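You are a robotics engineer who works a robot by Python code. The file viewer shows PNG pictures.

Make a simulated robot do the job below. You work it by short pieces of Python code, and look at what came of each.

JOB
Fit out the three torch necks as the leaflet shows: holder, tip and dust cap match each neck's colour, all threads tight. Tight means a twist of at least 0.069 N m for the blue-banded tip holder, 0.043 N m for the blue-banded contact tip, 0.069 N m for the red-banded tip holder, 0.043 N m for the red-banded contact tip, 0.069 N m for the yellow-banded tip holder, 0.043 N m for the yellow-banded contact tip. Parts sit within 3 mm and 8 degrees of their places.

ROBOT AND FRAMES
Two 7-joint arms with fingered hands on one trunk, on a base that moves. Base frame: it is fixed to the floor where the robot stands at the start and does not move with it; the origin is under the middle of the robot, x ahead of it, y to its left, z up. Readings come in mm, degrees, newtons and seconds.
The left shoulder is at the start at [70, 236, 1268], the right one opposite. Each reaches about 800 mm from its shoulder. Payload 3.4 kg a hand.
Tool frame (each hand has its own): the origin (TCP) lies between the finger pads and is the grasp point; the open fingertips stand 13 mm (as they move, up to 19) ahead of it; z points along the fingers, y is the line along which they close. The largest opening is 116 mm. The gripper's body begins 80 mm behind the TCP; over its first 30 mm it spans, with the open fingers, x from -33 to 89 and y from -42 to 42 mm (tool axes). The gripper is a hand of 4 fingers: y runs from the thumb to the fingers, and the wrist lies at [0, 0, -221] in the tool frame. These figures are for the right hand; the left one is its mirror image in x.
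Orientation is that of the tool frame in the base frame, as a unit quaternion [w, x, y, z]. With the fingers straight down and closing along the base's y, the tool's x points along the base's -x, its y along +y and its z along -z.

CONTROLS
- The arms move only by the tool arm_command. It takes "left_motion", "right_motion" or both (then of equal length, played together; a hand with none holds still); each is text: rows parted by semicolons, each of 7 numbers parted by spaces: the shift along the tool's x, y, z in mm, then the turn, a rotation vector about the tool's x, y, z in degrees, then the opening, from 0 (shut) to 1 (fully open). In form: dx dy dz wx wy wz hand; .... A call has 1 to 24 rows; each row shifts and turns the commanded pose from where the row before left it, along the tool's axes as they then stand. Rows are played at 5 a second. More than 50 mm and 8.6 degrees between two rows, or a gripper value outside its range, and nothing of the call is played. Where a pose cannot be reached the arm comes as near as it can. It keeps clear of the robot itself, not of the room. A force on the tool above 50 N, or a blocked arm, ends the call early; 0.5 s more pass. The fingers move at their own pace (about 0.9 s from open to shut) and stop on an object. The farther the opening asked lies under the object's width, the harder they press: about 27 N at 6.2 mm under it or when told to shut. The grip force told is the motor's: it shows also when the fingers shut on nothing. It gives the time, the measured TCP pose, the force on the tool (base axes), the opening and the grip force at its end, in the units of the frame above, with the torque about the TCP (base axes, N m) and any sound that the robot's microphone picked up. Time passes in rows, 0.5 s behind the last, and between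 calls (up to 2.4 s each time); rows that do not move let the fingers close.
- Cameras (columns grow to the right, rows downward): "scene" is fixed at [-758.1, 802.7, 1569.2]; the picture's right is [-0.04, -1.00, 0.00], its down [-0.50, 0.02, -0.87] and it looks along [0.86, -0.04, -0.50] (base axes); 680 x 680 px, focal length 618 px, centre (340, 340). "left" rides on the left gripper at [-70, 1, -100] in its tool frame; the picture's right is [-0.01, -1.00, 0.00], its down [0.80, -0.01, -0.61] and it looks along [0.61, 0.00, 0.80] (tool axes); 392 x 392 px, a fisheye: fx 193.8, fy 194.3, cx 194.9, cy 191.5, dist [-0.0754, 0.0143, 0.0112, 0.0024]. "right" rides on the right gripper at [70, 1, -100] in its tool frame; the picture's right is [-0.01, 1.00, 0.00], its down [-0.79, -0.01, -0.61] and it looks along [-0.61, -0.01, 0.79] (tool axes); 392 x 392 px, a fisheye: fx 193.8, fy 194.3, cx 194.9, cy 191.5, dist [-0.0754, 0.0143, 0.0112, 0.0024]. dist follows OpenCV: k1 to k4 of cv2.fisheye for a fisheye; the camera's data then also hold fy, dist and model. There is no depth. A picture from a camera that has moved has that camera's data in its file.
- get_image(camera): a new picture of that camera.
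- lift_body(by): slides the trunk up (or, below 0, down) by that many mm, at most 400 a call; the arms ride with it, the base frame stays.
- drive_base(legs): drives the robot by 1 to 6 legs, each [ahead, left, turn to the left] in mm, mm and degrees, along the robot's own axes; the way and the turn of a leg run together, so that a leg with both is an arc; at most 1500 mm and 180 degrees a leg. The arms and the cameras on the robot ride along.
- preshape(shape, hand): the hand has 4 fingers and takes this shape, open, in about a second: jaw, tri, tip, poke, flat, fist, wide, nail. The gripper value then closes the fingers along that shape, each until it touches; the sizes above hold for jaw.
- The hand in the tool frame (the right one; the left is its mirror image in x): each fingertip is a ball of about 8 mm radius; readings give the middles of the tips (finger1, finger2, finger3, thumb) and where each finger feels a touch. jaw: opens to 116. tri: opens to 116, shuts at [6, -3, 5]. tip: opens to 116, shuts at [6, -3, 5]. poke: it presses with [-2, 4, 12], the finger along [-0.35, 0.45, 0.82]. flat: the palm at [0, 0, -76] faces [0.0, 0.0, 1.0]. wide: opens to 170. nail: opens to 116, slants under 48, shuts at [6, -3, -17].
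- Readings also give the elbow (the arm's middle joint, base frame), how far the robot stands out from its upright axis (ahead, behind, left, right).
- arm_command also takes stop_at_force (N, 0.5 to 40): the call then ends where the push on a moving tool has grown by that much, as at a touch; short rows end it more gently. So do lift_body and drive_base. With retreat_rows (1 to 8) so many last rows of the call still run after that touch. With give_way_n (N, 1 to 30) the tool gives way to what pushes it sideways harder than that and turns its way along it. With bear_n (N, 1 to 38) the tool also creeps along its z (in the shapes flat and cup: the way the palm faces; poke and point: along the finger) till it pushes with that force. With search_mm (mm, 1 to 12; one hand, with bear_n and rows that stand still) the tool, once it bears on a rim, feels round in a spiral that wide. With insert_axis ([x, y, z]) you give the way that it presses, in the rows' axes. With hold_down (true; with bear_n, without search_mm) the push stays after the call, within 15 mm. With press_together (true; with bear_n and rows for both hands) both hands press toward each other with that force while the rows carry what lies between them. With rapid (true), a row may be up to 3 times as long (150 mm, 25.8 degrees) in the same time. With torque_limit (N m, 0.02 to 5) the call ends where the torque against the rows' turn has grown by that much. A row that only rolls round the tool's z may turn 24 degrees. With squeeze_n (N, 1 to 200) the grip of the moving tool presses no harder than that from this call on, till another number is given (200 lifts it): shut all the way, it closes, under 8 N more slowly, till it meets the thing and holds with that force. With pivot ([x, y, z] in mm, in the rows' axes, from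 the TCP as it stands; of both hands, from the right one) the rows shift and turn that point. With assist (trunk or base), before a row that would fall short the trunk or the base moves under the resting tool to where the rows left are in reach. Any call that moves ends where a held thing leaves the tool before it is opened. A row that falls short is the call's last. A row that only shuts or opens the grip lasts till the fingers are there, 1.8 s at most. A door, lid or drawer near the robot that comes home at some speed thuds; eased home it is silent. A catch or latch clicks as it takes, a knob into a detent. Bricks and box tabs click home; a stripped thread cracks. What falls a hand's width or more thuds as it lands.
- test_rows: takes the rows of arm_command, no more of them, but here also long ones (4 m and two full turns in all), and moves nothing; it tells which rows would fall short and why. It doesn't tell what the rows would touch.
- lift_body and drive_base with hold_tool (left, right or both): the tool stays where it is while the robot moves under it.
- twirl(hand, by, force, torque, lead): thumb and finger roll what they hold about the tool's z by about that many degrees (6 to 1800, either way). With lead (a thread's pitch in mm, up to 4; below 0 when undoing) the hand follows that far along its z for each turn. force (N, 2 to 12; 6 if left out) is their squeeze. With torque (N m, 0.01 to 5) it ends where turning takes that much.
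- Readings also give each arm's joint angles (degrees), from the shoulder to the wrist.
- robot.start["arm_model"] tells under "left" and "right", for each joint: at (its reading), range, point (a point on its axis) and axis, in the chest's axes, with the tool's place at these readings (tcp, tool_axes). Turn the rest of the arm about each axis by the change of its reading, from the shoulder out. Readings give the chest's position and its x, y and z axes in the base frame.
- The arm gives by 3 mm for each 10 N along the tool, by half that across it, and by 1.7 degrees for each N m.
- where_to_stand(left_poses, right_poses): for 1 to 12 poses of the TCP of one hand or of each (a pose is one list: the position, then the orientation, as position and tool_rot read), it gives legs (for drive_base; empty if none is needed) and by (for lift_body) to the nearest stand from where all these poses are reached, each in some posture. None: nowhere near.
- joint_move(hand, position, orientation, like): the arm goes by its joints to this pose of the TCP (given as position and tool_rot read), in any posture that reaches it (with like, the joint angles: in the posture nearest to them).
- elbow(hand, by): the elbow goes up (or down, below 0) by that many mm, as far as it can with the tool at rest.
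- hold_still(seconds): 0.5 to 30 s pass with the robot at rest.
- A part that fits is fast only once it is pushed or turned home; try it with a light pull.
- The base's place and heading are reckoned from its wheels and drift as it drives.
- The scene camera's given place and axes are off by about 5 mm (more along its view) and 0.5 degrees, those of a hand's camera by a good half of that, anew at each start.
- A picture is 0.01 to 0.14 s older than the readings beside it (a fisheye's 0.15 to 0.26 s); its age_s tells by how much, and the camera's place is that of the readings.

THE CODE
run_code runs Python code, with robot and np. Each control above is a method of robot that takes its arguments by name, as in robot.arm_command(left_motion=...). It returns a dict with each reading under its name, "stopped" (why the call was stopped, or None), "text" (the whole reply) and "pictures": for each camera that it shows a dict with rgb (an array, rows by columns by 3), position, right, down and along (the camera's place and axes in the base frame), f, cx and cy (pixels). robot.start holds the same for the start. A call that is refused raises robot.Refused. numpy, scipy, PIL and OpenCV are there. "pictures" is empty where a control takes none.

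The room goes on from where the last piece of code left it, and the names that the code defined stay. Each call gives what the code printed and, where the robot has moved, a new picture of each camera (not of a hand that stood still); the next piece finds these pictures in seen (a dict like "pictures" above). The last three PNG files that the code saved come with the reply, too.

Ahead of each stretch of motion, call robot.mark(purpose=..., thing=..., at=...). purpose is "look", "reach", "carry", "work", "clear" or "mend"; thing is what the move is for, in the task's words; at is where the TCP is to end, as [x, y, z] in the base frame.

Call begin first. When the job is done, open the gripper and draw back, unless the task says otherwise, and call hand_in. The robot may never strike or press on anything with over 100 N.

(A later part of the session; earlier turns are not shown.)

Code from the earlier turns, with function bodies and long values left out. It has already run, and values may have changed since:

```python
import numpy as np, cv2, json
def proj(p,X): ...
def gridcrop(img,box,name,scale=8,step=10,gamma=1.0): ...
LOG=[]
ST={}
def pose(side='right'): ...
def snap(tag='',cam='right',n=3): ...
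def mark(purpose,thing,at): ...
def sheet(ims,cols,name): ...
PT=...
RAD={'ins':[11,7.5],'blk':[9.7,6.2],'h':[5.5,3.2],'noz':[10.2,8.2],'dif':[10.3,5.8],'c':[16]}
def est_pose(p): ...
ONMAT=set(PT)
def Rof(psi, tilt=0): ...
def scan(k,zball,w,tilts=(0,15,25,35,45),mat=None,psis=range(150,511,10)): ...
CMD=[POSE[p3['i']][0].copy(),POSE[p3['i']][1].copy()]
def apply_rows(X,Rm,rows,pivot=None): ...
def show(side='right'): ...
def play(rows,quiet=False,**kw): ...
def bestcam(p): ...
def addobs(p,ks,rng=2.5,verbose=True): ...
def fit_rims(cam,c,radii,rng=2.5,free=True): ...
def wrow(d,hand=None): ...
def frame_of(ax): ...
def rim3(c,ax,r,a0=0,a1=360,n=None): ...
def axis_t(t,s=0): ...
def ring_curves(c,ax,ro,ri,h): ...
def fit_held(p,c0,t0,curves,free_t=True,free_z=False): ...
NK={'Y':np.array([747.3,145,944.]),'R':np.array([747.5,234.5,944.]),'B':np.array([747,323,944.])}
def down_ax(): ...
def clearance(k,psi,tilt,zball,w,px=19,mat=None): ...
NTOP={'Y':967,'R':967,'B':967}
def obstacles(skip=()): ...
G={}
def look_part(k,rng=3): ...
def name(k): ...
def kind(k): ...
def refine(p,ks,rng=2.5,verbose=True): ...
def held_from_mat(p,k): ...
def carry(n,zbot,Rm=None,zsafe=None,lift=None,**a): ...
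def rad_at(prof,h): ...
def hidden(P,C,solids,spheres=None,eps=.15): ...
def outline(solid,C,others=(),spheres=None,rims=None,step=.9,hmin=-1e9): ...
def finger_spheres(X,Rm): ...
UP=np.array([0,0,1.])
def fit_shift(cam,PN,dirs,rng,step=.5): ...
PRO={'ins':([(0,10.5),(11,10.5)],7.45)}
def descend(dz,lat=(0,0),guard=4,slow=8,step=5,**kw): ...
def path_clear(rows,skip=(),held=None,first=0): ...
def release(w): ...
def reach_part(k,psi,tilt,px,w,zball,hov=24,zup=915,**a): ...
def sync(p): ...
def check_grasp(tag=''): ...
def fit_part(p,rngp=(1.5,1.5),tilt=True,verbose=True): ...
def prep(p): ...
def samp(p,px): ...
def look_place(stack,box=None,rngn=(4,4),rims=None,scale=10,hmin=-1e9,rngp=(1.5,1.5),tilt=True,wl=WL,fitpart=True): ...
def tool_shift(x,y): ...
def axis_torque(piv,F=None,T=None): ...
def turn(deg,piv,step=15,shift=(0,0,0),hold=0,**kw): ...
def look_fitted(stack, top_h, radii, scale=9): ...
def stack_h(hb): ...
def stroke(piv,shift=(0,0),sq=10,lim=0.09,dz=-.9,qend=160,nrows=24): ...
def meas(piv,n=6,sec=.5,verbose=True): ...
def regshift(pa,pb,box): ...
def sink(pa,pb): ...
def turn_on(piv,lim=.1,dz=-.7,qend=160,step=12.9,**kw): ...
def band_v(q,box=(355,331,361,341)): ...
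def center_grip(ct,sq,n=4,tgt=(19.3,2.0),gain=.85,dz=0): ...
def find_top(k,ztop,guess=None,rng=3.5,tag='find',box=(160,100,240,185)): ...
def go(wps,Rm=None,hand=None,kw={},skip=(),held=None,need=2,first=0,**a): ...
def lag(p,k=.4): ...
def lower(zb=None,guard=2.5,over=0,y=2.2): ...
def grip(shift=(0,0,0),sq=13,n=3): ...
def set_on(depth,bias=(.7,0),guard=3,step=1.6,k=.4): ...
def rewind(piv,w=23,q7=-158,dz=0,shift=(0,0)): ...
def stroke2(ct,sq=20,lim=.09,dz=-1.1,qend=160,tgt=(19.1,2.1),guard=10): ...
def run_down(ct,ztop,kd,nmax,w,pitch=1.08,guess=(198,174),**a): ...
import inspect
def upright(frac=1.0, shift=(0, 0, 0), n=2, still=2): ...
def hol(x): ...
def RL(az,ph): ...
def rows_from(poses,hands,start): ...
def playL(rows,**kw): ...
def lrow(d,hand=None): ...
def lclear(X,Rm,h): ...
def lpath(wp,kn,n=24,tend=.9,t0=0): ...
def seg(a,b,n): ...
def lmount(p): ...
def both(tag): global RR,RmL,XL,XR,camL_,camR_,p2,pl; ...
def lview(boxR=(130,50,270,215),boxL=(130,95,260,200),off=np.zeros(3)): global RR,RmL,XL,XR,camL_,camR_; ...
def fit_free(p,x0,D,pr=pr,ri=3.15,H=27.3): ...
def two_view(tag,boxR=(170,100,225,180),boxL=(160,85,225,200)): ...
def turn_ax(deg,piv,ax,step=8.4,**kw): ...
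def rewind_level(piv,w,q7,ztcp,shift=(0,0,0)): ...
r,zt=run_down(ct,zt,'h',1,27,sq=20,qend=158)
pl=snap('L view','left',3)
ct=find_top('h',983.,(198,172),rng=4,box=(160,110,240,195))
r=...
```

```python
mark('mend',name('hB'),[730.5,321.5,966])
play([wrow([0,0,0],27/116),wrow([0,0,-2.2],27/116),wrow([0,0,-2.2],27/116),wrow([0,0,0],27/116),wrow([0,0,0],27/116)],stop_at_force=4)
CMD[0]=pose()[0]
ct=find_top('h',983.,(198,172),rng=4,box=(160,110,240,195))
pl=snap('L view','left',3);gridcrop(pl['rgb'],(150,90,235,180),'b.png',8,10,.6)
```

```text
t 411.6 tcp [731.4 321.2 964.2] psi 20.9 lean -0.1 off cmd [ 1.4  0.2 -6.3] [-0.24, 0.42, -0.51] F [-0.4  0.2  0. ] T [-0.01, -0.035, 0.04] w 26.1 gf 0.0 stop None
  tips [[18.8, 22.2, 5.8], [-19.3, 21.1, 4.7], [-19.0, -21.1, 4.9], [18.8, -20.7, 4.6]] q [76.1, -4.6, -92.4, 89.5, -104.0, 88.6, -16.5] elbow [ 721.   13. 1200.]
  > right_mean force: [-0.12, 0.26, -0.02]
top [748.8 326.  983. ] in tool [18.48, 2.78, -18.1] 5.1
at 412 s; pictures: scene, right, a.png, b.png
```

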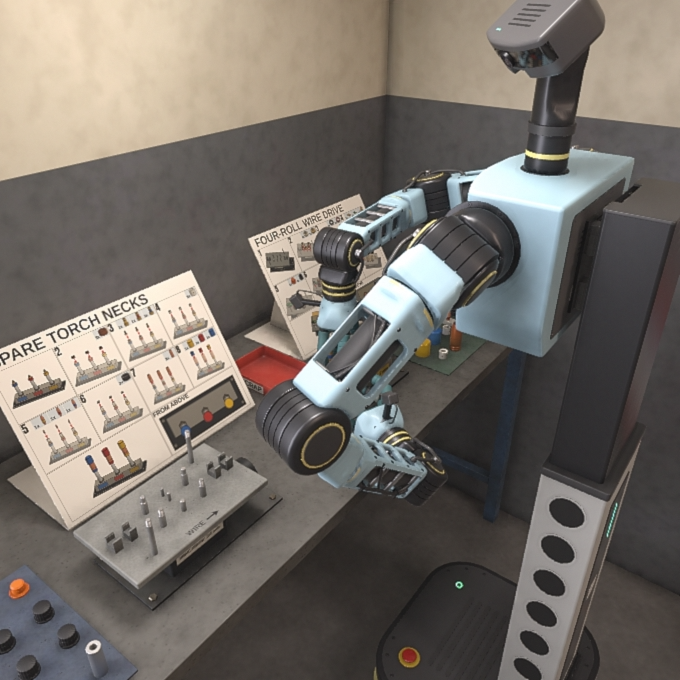

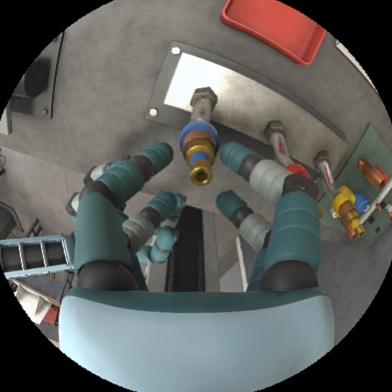

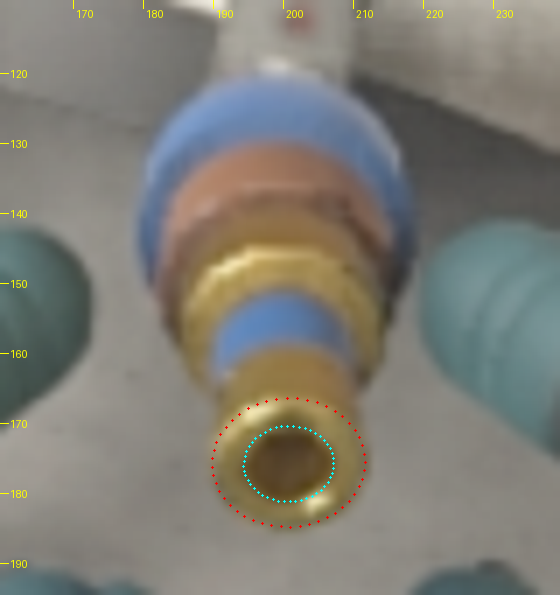

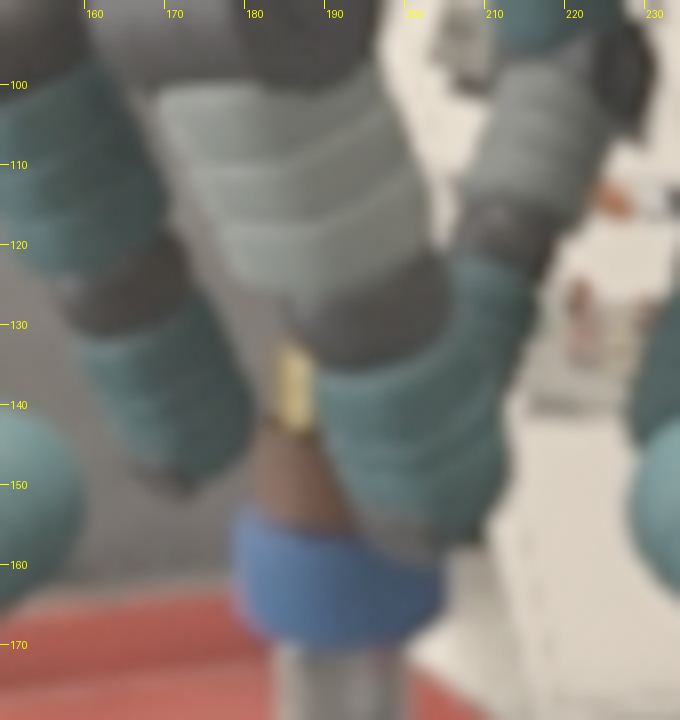

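```python
mark('work',name('hB'),CMD[0])
play([wrow([0,0,1.6]),wrow([0,0,0])],quiet=True);print(pose()[0])
ct=find_top('h',983.,(199,173),rng=4,box=(160,110,240,195))
if abs(ct[0]-19.1)<2 and abs(ct[1]-2.1)<2 and 964.5<est_pose(G['p'])[0][2]<967.6:
    r=stroke2(ct,sq=30,lim=.10,dz=-.2,qend=120,guard=12)
```

```text
[731.2 321.4 966.9]
top [747.9 326.  983. ] in tool [17.75, 2.57, -16.1] 5.2
gripped: gf 26.6 touch [[18.5, 9.5, 4.3], None, None, [19.4, -7.3, 3.2]] F tool [ 0.5 -0.7 -0.2]
  (cmd was [758.3 342.3 966. ] )
t 416.9 tcp [730.9 350.9 967.4] psi 305.4 lean 0.8 off cmd [0. 0. 0.] [0.0, 0.0, 0.0] F [-11.3  11.    1.9] T [0.037, 0.018, -0.06] w 5.4 gf 27.2 stop stopped in row 12 (right hand): the force on the tool changed by as much as was asked; the commanded pose now lies on the row's line, as far along as the tool got
  tips [[19.3, 4.7, 0.7], [-18.0, 5.1, 2.7], [-19.0, -5.7, 3.9], [18.1, 0.3, -1.8]] q [70.9, -9.5, -87.4, 82.9, -108.8, 92.3, 55.8] elbow [ 712.   37. 1183.]
  > stopped in row 12 (right hand): the force on the tool changed by as much as was asked; the commanded pose now lies on the row's line, as far along as the tool got
  piv [18.9  1.7 10. ] axis at [740.4 334.7 957.1] torque about axis 0.019 F tool [-15.6   2.8  -1.7]
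at 417 s; pictures: scene, right, a.png
```

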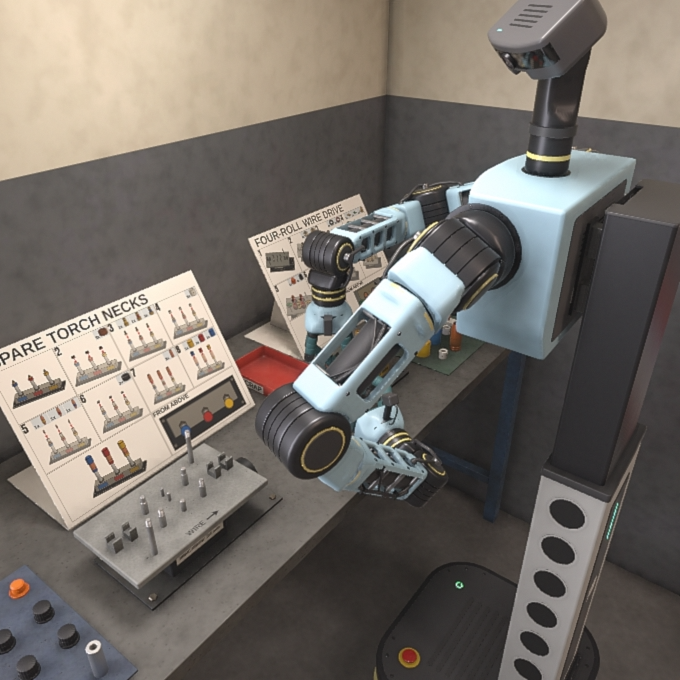

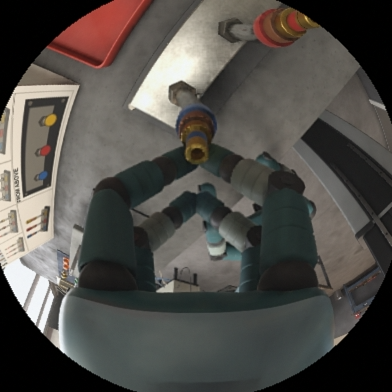

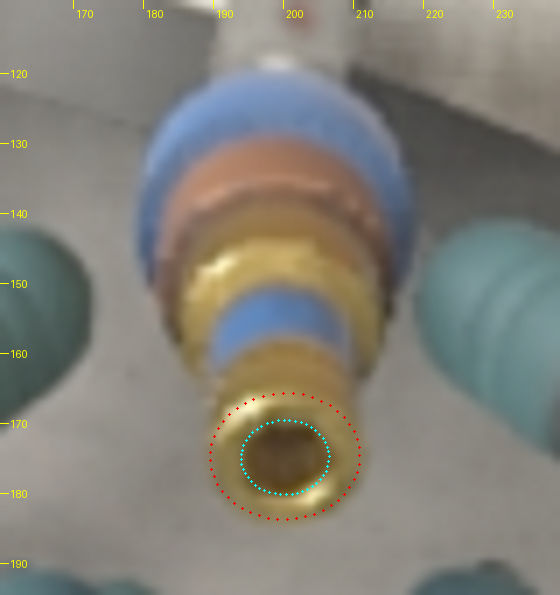

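```python
mark('mend',name('hB'),[738,342,966])
play([wrow([0,0,0],27/116)]*3)
CMD[0]=pose()[0];CMD[1]=Rof(np.degrees(np.arctan2(pose()[1][1,0],pose()[1][0,0])))
ct=find_top('h',983.,(199,173),rng=4,box=(160,110,240,195));print(est_pose(G['p'])[0]);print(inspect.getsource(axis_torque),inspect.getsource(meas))
```

```text
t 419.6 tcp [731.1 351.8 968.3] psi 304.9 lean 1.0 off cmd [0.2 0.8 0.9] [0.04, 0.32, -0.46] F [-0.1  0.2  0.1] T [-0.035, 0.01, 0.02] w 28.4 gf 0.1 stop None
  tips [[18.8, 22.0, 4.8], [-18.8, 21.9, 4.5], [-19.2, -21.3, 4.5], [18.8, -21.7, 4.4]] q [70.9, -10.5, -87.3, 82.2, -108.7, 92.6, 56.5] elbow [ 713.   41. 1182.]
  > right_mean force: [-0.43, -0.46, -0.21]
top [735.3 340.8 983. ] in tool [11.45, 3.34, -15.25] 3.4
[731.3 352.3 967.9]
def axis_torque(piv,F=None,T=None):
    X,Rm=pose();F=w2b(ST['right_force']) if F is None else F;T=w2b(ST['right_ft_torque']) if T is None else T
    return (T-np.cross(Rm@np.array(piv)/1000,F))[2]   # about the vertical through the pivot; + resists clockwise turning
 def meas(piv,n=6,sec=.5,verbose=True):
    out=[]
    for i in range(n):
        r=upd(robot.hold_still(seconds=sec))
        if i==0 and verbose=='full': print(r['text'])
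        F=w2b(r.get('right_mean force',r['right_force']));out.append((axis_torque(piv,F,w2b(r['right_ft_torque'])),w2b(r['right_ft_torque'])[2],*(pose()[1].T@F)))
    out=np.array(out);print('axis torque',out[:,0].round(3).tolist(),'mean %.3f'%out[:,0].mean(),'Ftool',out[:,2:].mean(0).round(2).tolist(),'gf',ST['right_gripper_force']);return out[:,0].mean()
at 420 s; pictures: scene, right, a.png
```

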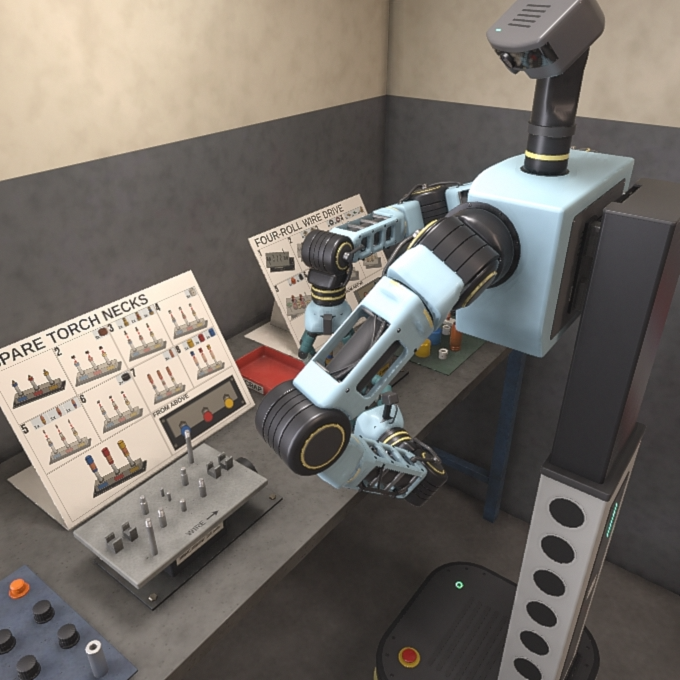

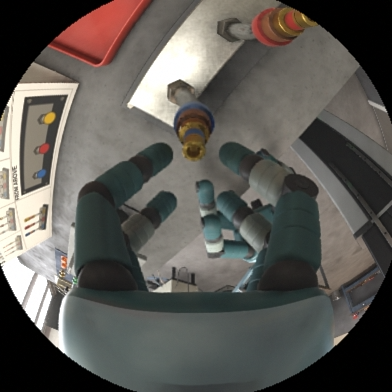

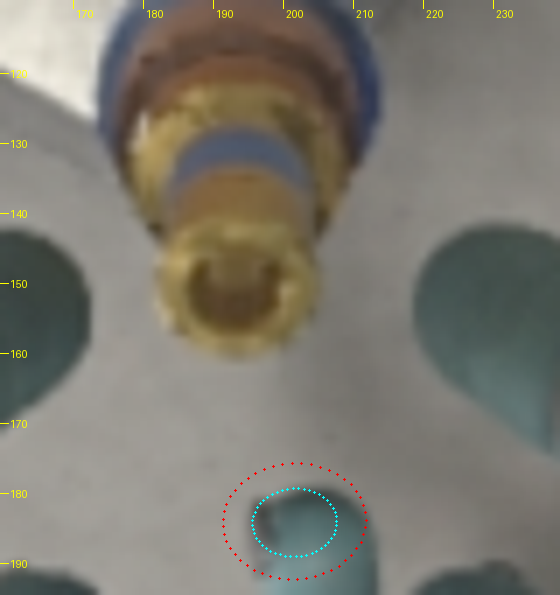

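```python
ct=find_top('h',983.,(193,151),rng=4,box=(160,110,240,195))
s=np.array([ct[0]-19.2,ct[1]-2.1]);d=tool_shift(*s)+[0,0,966.3-est_pose(G['p'])[0][2]];CMD[1]=pose()[1]
lv=CMD[1].T@np.degrees(np.cross(CMD[1][:,2],[0,0,-1.]))
play([np.r_[CMD[1].T@d*a,lv*a,27/116] for a in(.25,.45,.3)]+[wrow([0,0,0])]*2,pivot=[19.,2.,5.],stop_at_force=4)
ct=find_top('h',983.,(199,173),rng=4,box=(160,110,240,195));print(est_pose(G['p'])[0])
```

```text
top [750.  327.1 983. ] in tool [31.04, -0.89, -15.61] 4.5
t 420.8 tcp [745.2 338.9 963.6] psi 305.9 lean 0.0 off cmd [ 4.9 -4.9 -2.8] [0.14, -0.18, 1.03] F [-0.2  0.1  0.3] T [-0.035, 0.01, 0.01] w 28.4 gf 0.1 stop None
  tips [[18.8, 22.0, 4.8], [-18.8, 21.9, 4.5], [-19.2, -21.3, 4.5], [18.8, -21.7, 4.4]] q [71.5, -8.2, -87.8, 82.8, -109.1, 92.2, 53.9] elbow [ 714.   31. 1184.]
  > right_mean force: [0.36, -0.07, -0.36]
top [754.4 321.6 983. ] in tool [19.79, 3.58, -18.23] 3.8
[745.7 339.8 964.8]
at 421 s; pictures: scene, right, a.png
```

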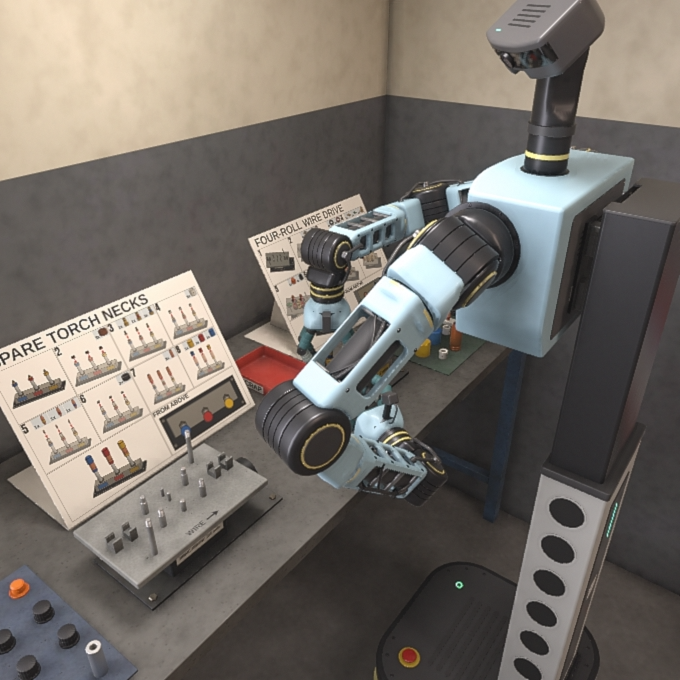

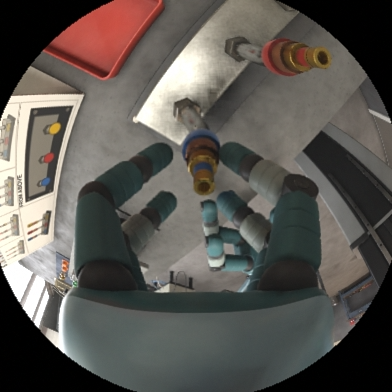

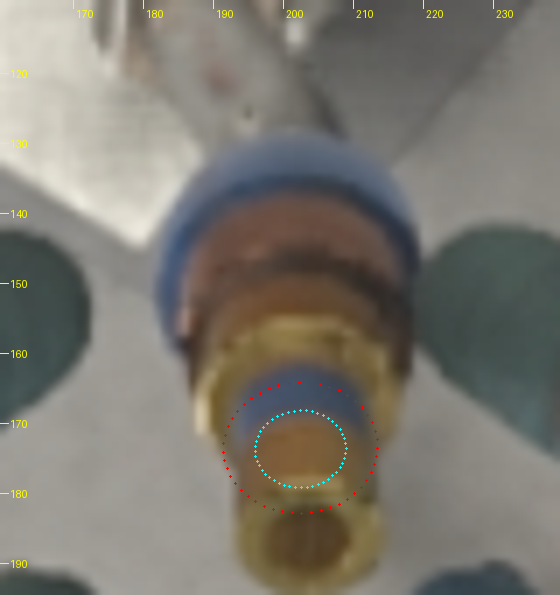

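```python
ct=find_top('h',983.,(203.5,186),rng=3,box=(160,110,240,200));CMD[0]=est_pose(G['p'])[0]
s=np.array([ct[0]-19.2,ct[1]-2.1]);d=tool_shift(*s)+[0,0,966.2-(est_pose(G['p'])[0][2]+pose()[0][2])/2]
play([wrow(d*a) for a in(.55,.45)]+[wrow([0,0,0])]*2,stop_at_force=4)
ct=find_top('h',983.,(199,173),rng=4,box=(160,110,240,195));print(est_pose(G['p'])[0])
```

```text
top [749.4 327.4 983. ] in tool [12.16, 4.21, -18.24] 4.6
t 421.8 tcp [740.8 341.8 965.7] psi 305.9 lean -0.1 off cmd [ 0.8 -2.6 -1.1] [0.05, -0.25, 1.03] F [0.2 0.3 0. ] T [0.001, 0.014, -0.04] w 28.4 gf 0.1 stop None
  tips [[18.8, 22.0, 4.8], [-18.8, 21.9, 4.5], [-19.2, -21.3, 4.5], [18.8, -21.7, 4.4]] q [71.6, -9.1, -87.8, 82.9, -109.1, 92.5, 54.9] elbow [ 714.   37. 1184.]
  > right_mean force: [-0.2, -0.36, 0.11]
top [749.4 326.5 983. ] in tool [18.71, 2.79, -17.04] 4.3
[740.7 343.3 965.9]
at 422 s; pictures: scene, right, a.png
```

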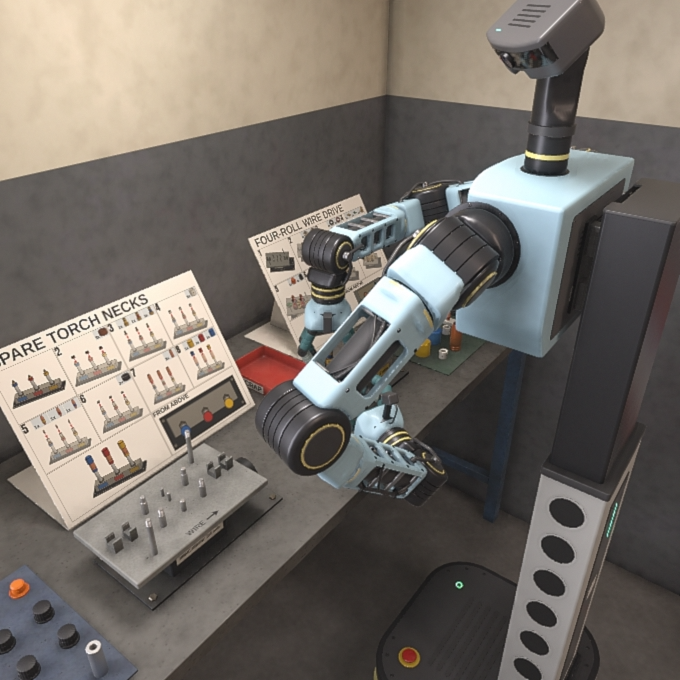

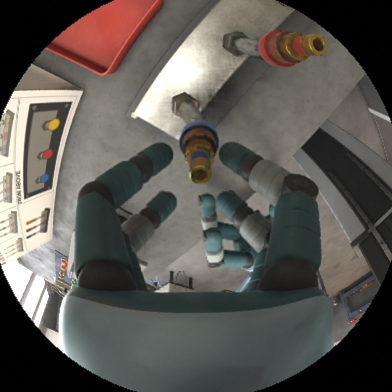

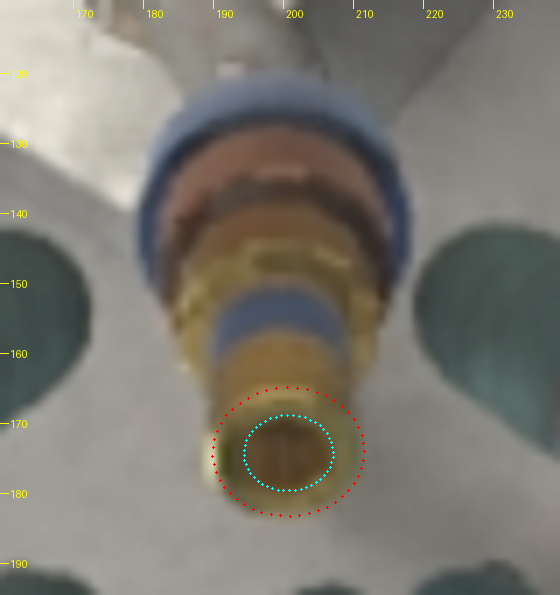

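```python
mark('work',name('hB'),CMD[0])
play([wrow([0,0,0],0)]*3,squeeze_n=30)
piv=np.array([18.8,2.2,10])
t=ST.get('right_touch')
if t and t[0] is not None and t[3] is not None:
    r=play([np.r_[0,0,0,0,0,5,0]]*7,pivot=[float(x) for x in piv],torque_limit=.095,stop_at_force=8);print('axis torque',axis_torque(piv))
```

```text
t 423.7 tcp [740.6 341.6 965.2] psi 305.8 lean 0.0 off cmd [ 0.7 -2.7 -1.6] [0.14, -0.18, 0.92] F [-0.5 -0.4  0.2] T [0.008, 0.084, 0.01] w 9.0 gf 27.6 stop None
  tips [[18.8, 14.7, 4.8], [-19.2, 5.6, 3.2], [-18.8, -4.2, 4.5], [18.1, -10.6, 3.1]] q [71.5, -9.1, -87.9, 82.9, -109.1, 92.5, 54.9] elbow [ 714.   38. 1184.]
  > right_mean force: [0.04, -0.26, -0.03]
  > right_touch: [[19.2, 10.0, 4.2], -, -, [19.6, -5.8, 2.2]]
  (cmd was [751.1 346.5 966.8] )
t 425.0 tcp [744.1 342.9 966.6] psi 295.5 lean -0.1 off cmd [0. 0. 0.] [0.0, 0.0, 0.0] F [-1.2  0.4  0. ] T [0.025, 0.033, 0.14] w 8.9 gf 26.8 stop stopped in row 4 (right hand): the torque grew by the amount asked; the commanded pose is now the measured one
  tips [[18.8, 14.7, 4.8], [-19.2, 5.6, 3.2], [-18.8, -4.2, 4.5], [18.5, -11.5, 3.6]] q [71.0, -9.5, -87.3, 81.8, -109.7, 93.0, 64.5] elbow [ 714.   39. 1180.]
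  > right_touch: [[17.3, 9.8, 3.7], -, -, [19.1, -7.1, 2.8]]
  > stopped in row 4 (right hand): the torque grew by the amount asked; the commanded pose is now the measured one
axis torque 0.1597297412590983
at 425 s; pictures: scene, right
```

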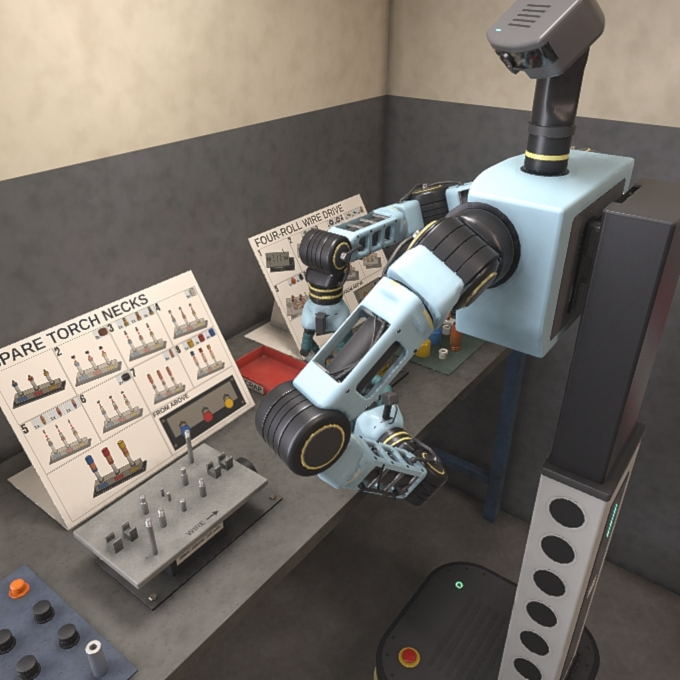

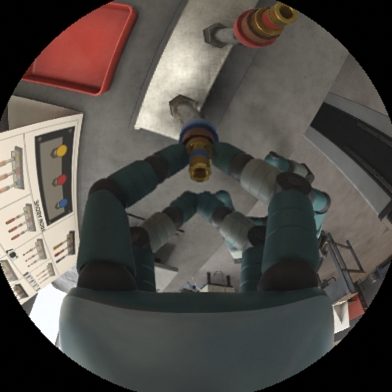

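```python
NTOP['B']=984;NK['B']=np.array([749.3,326.2,945.]);ONMAT.discard('hB')
views=[]
for q in LOG:
    if q['cam']!='right': continue
    try: cam=bestcam(q)
    except Exception: continue
    for k in('dif1','dif2','dif3'):
        c=np.array(PT[k])-[0,0,8];d=c-cam['position'];D=np.linalg.norm(d)
        if D>260 or d@cam['along']/D<.5: continue
        px=proj(cam,c)
        if px[1]<150 or abs(px[0]-196)>125: views.append((D,np.degrees(np.arccos(-d[2]/D)),q['i'],k,px))
views.sort(key=lambda a:a[0]/np.sin(np.radians(a[1]))**.7)
ims=[]
def persp(cam,c,half=22,sc=9):
    d=c-cam['position'];d/=np.linalg.norm(d);e1=np.cross(d,UP);e1/=np.linalg.norm(e1);e2=np.cross(d,e1)
    g=(np.arange(2*half*sc)+.5)/sc-half;P=c+g[None,:,None]*e1+g[:,None,None]*e2;px=proj(cam,P.reshape(-1,3)).reshape(len(g),len(g),2).astype(np.float32)
    im=cv2.remap(cam['rgb'],px[...,0],px[...,1],cv2.INTER_CUBIC);im=(255*(im/255.)**.8).astype(np.uint8).copy()
    for t in range(-20,21,5): x=int((t+half)*sc);im[:8,x]=(255,255,0);im[x,:8]=(255,255,0)
    return im
for v in views[:8]:
    print(v[0].round(),v[1].round(),LOG[v[2]]['tag'],v[3],v[4]);ims.append(persp(bestcam(LOG[v[2]]),np.array(PT[v[3]])-[0,0,8],20,9))
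sheet(ims,4,'a.png')
for k in('dif1','dif2','dif3'): scan(k,836,30,tilts=(0,15),psis=range(200,441,10))
```

```text
183.0 51.0 at hY dif2 [ 35.6 145.6]
Traceback (most recent call last):
  File "code139", line 21, in <module>
    print(v[0].round(),v[1].round(),LOG[v[2]]['tag'],v[3],v[4]);ims.append(persp(bestcam(LOG[v[2]]),np.array(PT[v[3]])-[0,0,8],20,9))
                                                                           ~~~~~^^^^^^^^^^^^^^^^^^^^^^^^^^^^^^^^^^^^^^^^^^^^^^^^^^^^
  File "code139", line 18, in persp
    for t in range(-20,21,5): x=int((t+half)*sc);im[:8,x]=(255,255,0);im[x,:8]=(255,255,0)
                                                 ~~^^^^^^
IndexError: index 360 is out of bounds for axis 1 with size 360
at 425 s; pictures: none, as the robot has not moved
```

```python
def persp(cam,c,half=22,sc=9,gam=.8):
    d=c-cam['position'];d/=np.linalg.norm(d);e1=np.cross(d,UP);e1/=np.linalg.norm(e1);e2=np.cross(d,e1)
    g=(np.arange(2*half*sc)+.5)/sc-half;P=c+g[None,:,None]*e1+g[:,None,None]*e2;px=proj(cam,P.reshape(-1,3)).reshape(len(g),len(g),2).astype(np.float32)
    im=cv2.remap(cam['rgb'],px[...,0],px[...,1],cv2.INTER_CUBIC);im=(255*(im/255.)**gam).astype(np.uint8).copy()
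    for t in range(-(half-1)//5*5+5,half,5):
        x=int((t+half)*sc);L_=16 if t==0 else 8;im[:L_,x]=(255,255,0);im[x,:L_]=(255,255,0)
    return im
ims=[]
for v in views[:8]:
    print(v[0].round(),v[1].round(),LOG[v[2]]['tag'],v[3],v[4]);ims.append(persp(bestcam(LOG[v[2]]),np.array(PT[v[3]])-[0,0,8],20,9))
sheet(ims,4,'a.png')
for k in('dif1','dif2','dif3'): scan(k,836,30,tilts=(0,15),psis=range(200,441,10))
```

```text
183.0 51.0 at hY dif2 [ 35.6 145.6]
184.0 52.0 grip hY dif2 [ 34.9 147.5]
202.0 46.0 hover hY dif2 [ 47.7 133.6]
118.0 16.0 grip hB dif1 [178.6  22.7]
119.0 15.0 at hB dif1 [178.8  24.6]
218.0 28.0 over ins3 dif1 [143.3 149.3]
142.0 14.0 hover hB dif1 [176.9  28.5]
dif1        200 210 220 230 240 250 260 270 280 290 300 310 320 330 340 350   0  10  20  30  40  50  60  70  80
px 19 t  0  10  12   7   1  -6  -6  -6  -5  -3  -4  -6  -6  -6  -2   5   4   6   3  -6 -10  -5   1   7  10  12
px 19 t 15   7  13  11   6   3   3   4   4   5   4   4   3   3   3   4   7   7   1  -0   2   5   7   9  12  13
px-19 t  0  -6 -10  -5   1   7  10  12  10   6   0  -6 -10  -4   5   6   4   6  10  10  12   7   1  -6  -6  -6
px-19 t-15  -0   2   5   7   9  12  13  12   9   6   4   1  -1   2   8   6   3   4   7  13  11   6   3   3   4
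dif2        200 210 220 230 240 250 260 270 280 290 300 310 320 330 340 350   0  10  20  30  40  50  60  70  80
px 19 t  0  -3  -9  -9  -9  -9  -9  -8  -8  -9  -9  -9  -9  -9  -3  -1  -3  -6  -5  -6  -6  -6  -6  -6  -7  -7
px 19 t 15  -1  -7  -9  -9  -9  -8  -6  -6  -8  -9  -9  -9  -8  -2   3  -1  -4  -4  -2   2   4   4   3  -2  -2
px-19 t  0  -6  -6  -6  -6  -6  -7  -7  -6  -6  -6  -6  -6  -6  -7  -7  -3  -3  -1  -3  -9  -9  -9  -9  -9  -8
px-19 t-15  -2   2   4   4   3  -2  -2  -0   3   4   4   3  -0  -2  -4  -4  -2   3  -1  -7  -9  -9  -9  -8  -6
dif3        200 210 220 230 240 250 260 270 280 290 300 310 320 330 340 350   0  10  20  30  40  50  60  70  80
px 19 t  0  -9  -9  -9  -9  -9  -9  -7  -6  -9  -9  -8  -4   1   0  -7 -10 -10  -8  -6 -11 -11 -11 -10  -9  -7
px 19 t 15 -11  -9  -9  -9  -9  -9  -7  -2  -6  -9  -9  -7  -5 -10 -11 -10  -5  -8 -10 -10 -10  -9  -9  -8  -6
px-19 t  0  -6 -11 -11 -11 -10  -9  -7  -7  -9 -10 -11 -11 -11  -9  -9 -10 -10  -9  -9  -9  -9  -9  -9  -9  -7
px-19 t-15 -10 -10 -10  -9  -9  -8  -6  -9  -9  -9  -9 -10 -10 -10  -9  -9 -10 -11 -11  -9  -9  -9  -9  -9  -7
at 425 s; pictures: a.png
```

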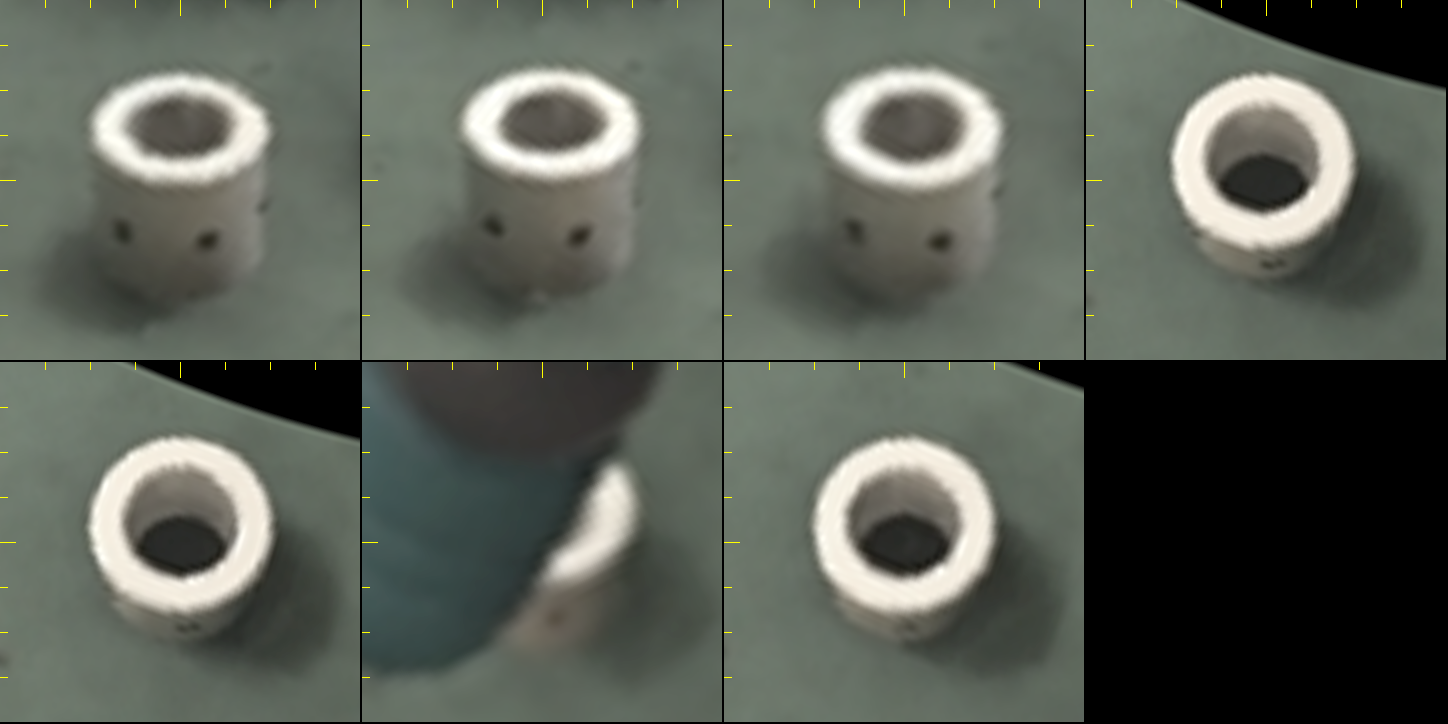

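```python
PRO['dif']=([(0,9.65),(17,9.65)],5.85);RAD['dif']=[9.8,5.8]
for k in('dif2','dif3'): scan(k,837,26,tilts=(0,15,25,35,45),psis=range(130,481,10))
```

```text
dif2        130 140 150 160 170 180 190 200 210 220 230 240 250 260 270 280 290 300 310 320 330 340 350   0  10  20  30  40  50  60  70  80  90 100 110 120
px 19 t  0  -5  -5  -7  -5  -1  -1   0  -1  -9  -9  -9  -9  -9  -8  -8  -9  -9  -9  -9  -9  -2   1  -1  -6  -5  -4  -5  -5  -5  -5  -5  -7  -5  -5  -5  -5
px 19 t 15   3  -0  -1  -2  -2  -0   4   0  -6  -9  -9  -9  -8  -6  -6  -8  -9  -9  -9  -6  -0   4   0  -2  -2  -1   3   5   5   5   0  -1  -0   3   5   5
px 19 t 25   2  -1  -3  -4  -2   1   6   2  -3  -7  -8  -8  -6  -4  -4  -5  -8  -8  -8  -3   1   7   2  -2  -4  -4  -1   3   8   5   3   1   2   5   7   7
px 19 t 35  -2  -5  -6  -5  -2   2  -0   0  -0  -4  -6  -5  -2  -0  -0  -2  -5  -6  -4  -0   4   6   3  -1  -5  -6  -5  -2   3  -0   0  -0   2   2   5   3
px 19 t 45  -7  -8  -8  -8  -7  -5  -4  -0   3   1  -1  -2   1   6   6   4   2   0   1   3  -2  -2  -2  -1  -6  -8  -8  -8  -4 -11  -2  -4  -5  -7  -8  -3
px-19 t  0  -9  -9  -2   1  -1  -6  -5  -4  -5  -5  -5  -5  -5  -7  -5  -5  -5  -5  -5  -5  -7  -5  -1  -1   0  -1  -9  -9  -9  -9  -9  -8  -8  -9  -9  -9
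px-19 t-15  -9  -6  -0   4   0  -2  -2  -1   3   5   5   5   0  -1  -0   3   5   5   3  -0  -1  -2  -2  -0   4   0  -6  -9  -9  -9  -8  -6  -6  -8  -9  -9
px-19 t-25  -8  -3   1   7   2  -2  -4  -4  -1   3   8   5   3   1   2   5   7   7   3  -1  -3  -4  -2   1   6   2  -3  -7  -8  -8  -6  -4  -4  -5  -8  -8
px-19 t-35  -4  -0   4   6   3  -1  -5  -6  -5  -2   3   5   0  -0   2   2   5   3  -2  -5  -6  -5  -2   2  -0   0  -0  -4  -6  -5  -2  -0  -0  -2  -5  -6
px-19 t-45   1   3   5   1  -2  -1  -6  -8  -8  -8  -3   2  -1  -4  -5  -7  -8  -3  -7  -8  -8  -8  -7  -5  -4  -0   3   1  -1  -2   1   6   6   4   2   0
dif3        130 140 150 160 170 180 190 200 210 220 230 240 250 260 270 280 290 300 310 320 330 340 350   0  10  20  30  40  50  60  70  80  90 100 110 120
px 19 t  0 -10 -10  -9  -9 -10 -10  -9  -9  -9  -9  -9  -9  -9  -6  -5  -7  -8  -6  -3   1   0  -7 -10 -10  -8  -6 -10 -10 -10 -10  -9  -7  -7  -9 -10 -10
px 19 t 15 -10 -10 -10  -9  -9 -10 -11 -10  -9  -9  -9  -9  -9  -6  -1  -5  -8  -8  -6  -4 -10 -11 -10  -4  -7 -10 -10 -10  -9  -9  -8  -6  -8  -8  -9  -9
px 19 t 25  -9 -10 -10 -10  -8  -8 -10 -11 -11  -8  -8  -8  -8  -4   1  -4  -7  -9  -8 -11 -11 -10  -7  -5 -10 -10 -10  -9  -9  -8  -6  -7  -9  -8  -8  -9
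px 19 t 35  -6  -5  -7  -8  -8  -6 -10 -11 -11 -11 -11  -6  -6  -2   3  -1  -7 -11 -11 -11 -11 -10  -4 -13 -17  -7  -5  -6  -7  -5  -9  -9  -9  -9  -5  -7
px 19 t 45  -3  -2  -2  -4  -7  -8  -6 -10 -11 -11 -11 -10  -4   0   1  -4 -10 -11 -11 -11 -10  -8  -8 -20 -22  -8  -2  -2  -6  -8  -9  -9  -9  -8  -2  -3
px-19 t  0  -3   1   0  -7 -10 -10  -8  -6 -10 -10 -10 -10  -9  -7  -7  -9 -10 -10 -10 -10  -9  -9 -10 -10  -9  -9  -9  -9  -9  -9  -9  -6  -5  -7  -8  -6
px-19 t-15  -6  -4 -10 -11 -10  -4  -7 -10 -10 -10  -9  -9  -8  -6  -8  -8  -9  -9 -10 -10 -10  -9  -9 -10 -11 -10  -9  -9  -9  -9  -9  -6  -1  -5  -8  -8
px-19 t-25  -8 -11 -11 -10  -7  -5 -10 -10 -10  -9  -9  -8  -6  -7  -9  -8  -8  -9  -9 -10 -10 -10  -8  -8 -10 -11 -11  -8  -8  -8  -8  -4   1  -4  -7  -9
px-19 t-35 -11 -11 -11 -10  -4  -8  -8  -7  -5  -6  -7  -5  -9  -9  -9  -9  -5  -7  -6  -5  -7  -8  -8  -6 -10 -11 -11 -11 -11  -6  -6  -2   3  -1  -7 -11
px-19 t-45 -11 -11 -10  -8  -8  -7  -5  -2  -2  -2  -6  -8  -9  -9  -9  -8  -2  -3  -3  -2  -2  -4  -7  -8  -6 -10 -11 -11 -11 -10  -4   0   1  -4 -10 -11
at 425 s; pictures: none, as the robot has not moved
```

```python
release(27)
print([ (ps,clearance('dif1',ps,0,836.5,27)) for ps in(350,355,360,365,425,430,435)])
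p=reach_part('dif1',358,0,19,27,836.5,hov=24,zup=920,first=3)
```

```text
[(350, (np.float64(4.749409621937939), 'noz1')), (355, (np.float64(5.336343941454171), 'noz1')), (360, (np.float64(6.7429374308429395), 'noz1')), (365, (np.float64(8.189632872796967), 'noz1')), (425, (np.float64(8.872887635885139), 'noz1')), (430, (np.float64(10.481321872981702), 'noz1')), (435, (np.float64(11.570559514644088), 'noz1'))]
rows 20 clear 12.5 ('noz1', 19)
t 431.4 tcp [ 753.4 -275.4  865.3] psi 358.2 lean -0.4 off cmd [-0.1 -1.  -0.2] [-0.05, -0.36, 0.17] F [-0.5 -0.4 -0.3] T [0.008, 0.006, 0.0] w 27.1 gf 0.1 stop None
  tips [[18.4, 22.0, 5.7], [-19.3, 21.1, 5.8], [-19.3, -20.9, 3.6], [18.1, -21.1, 5.5]] q [55.8, 88.1, -86.9, 100.0, -97.5, 59.3, -74.6] elbow [ 493. -307. 1246.]
  > right_mean force: [0.1, 0.24, -0.13]
dif1 seen [ 772.9 -274.5  841.1] vs map [0.3 0.5] radii [9.5 5.7] score 6.4 pinch [ 773.1 -274.3  861. ]
at 431 s; pictures: scene, right, a.png
```

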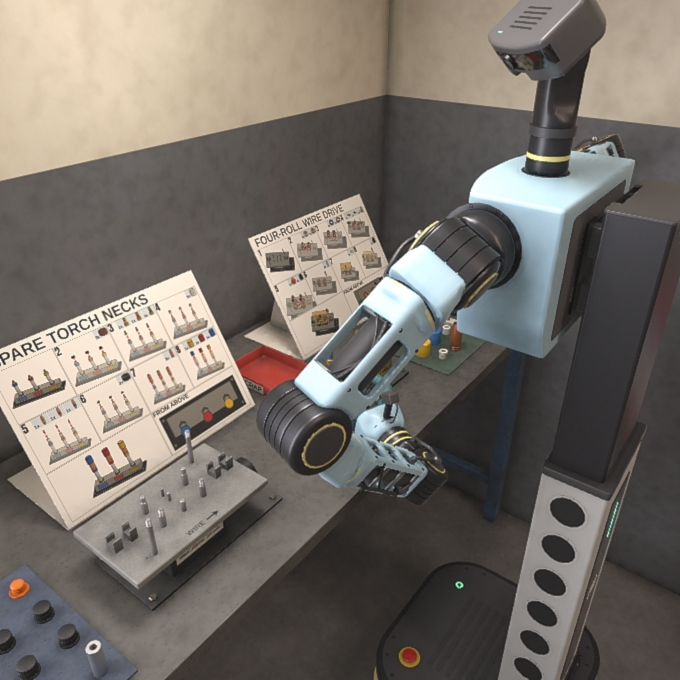

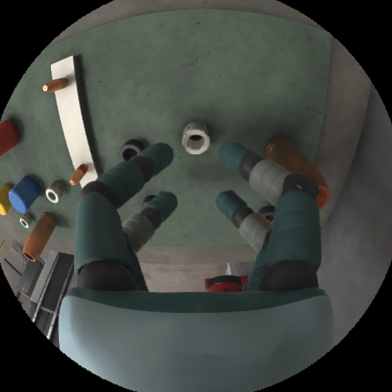

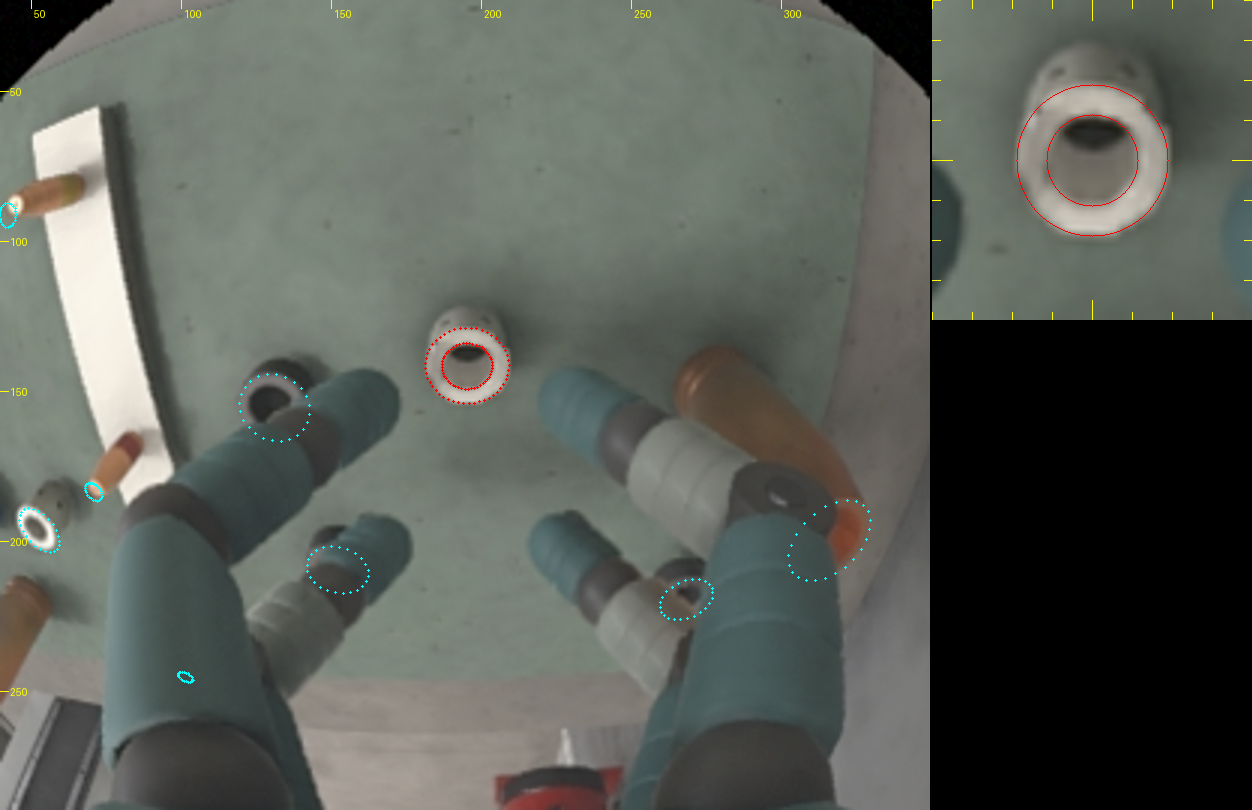

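```python
RAD['dif']=[9.55,5.75];PRO['dif']=([(0,9.55),(17,9.55)],5.75)
refine(p,['dif1']);lower(836);p=check_grasp()
```

```text
dif1 [ 772.8 -274.5  841.1] [0.3 0.5 0. ] [9.48, 5.7] 6.4
resid {'dif1': [0.04, 0.03]} pose shift [-0.2 -0.4  0.1] mount [ 69.9   0.4 -97.8]
lag [0.4 0.3 0.5]
move [ -0.1   2.1 -24.9]
t 433.0 tcp [ 754.7 -271.7  840.9] psi 358.2 lean -0.4 off cmd [1.1 0.4 0. ] [-0.05, -0.36, 0.17] F [-0.   0.4  0.4] T [-0.005, 0.022, 0.02] w 27.1 gf 0.0 stop None
  tips [[18.4, 22.0, 5.7], [-19.3, 21.1, 5.8], [-19.3, -20.9, 3.6], [18.1, -21.1, 5.5]] q [53.6, 85.2, -88.1, 97.1, -98.5, 56.0, -74.0] elbow [ 504. -305. 1235.]
  > right_mean force: [0.24, 0.11, 0.06]
part top [ 772.8 -275.1  841.1] [9.3 6. ] 6.3 pinch [ 773.3 -271.4  836.4] d [-0.5 -3.7  4.7] in tool [18.6  3.7  0.3]
at 433 s; pictures: scene, right, a.png
```

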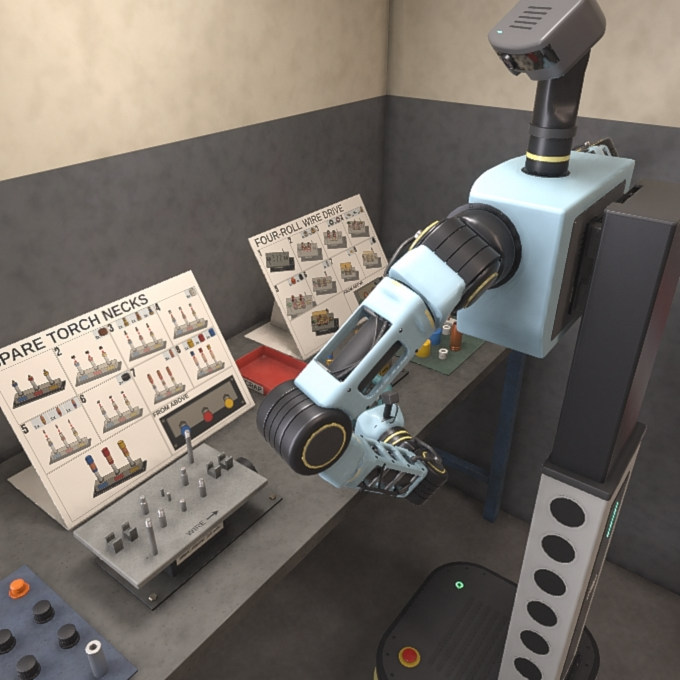

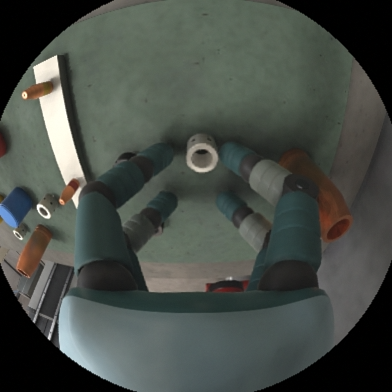

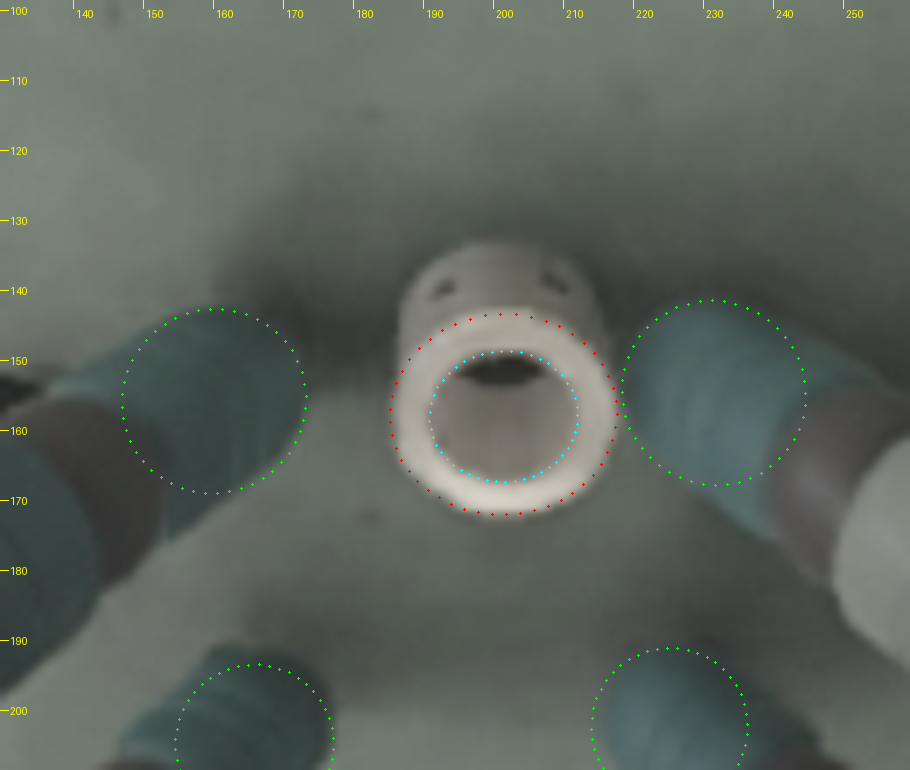

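```python
p=grip(tool_shift(-.3,1.6),sq=9);G['above']=4.8;held_from_mat(p,'dif1');fit_part(p)
```

```text
t 435.2 tcp [ 753.2 -272.1  840.1] psi 358.2 lean -0.4 off cmd [-0.   1.6 -0.8] [-0.05, -0.36, 0.17] F [0.1 0.3 0.7] T [-0.056, 0.005, 0.0] w 9.2 gf 9.5 stop None
  tips [[18.7, 17.0, 3.6], [-18.8, 5.1, 4.3], [-18.3, -7.5, 4.7], [17.6, -14.1, 4.7]] q [53.5, 85.4, -88.2, 97.3, -98.5, 55.9, -74.1] elbow [ 501. -302. 1235.]
  > right_mean force: [-0.15, 0.11, 0.07]
  > right_touch: [[17.8, 10.3, 3.8], -, -, [18.7, -8.2, 4.1]]
held top [19.5  1.   0.2] bottom [19.4  1.  17.2] [5.9] 6.0
in hand: top [19.67, 1.04, 0.2] bot [19.36, 1.38, 17.2] tilt in tool [-1.   1.1] tilt in world [-0.7 -1.2] 5.6
at 435 s; pictures: scene, right, a.png
```

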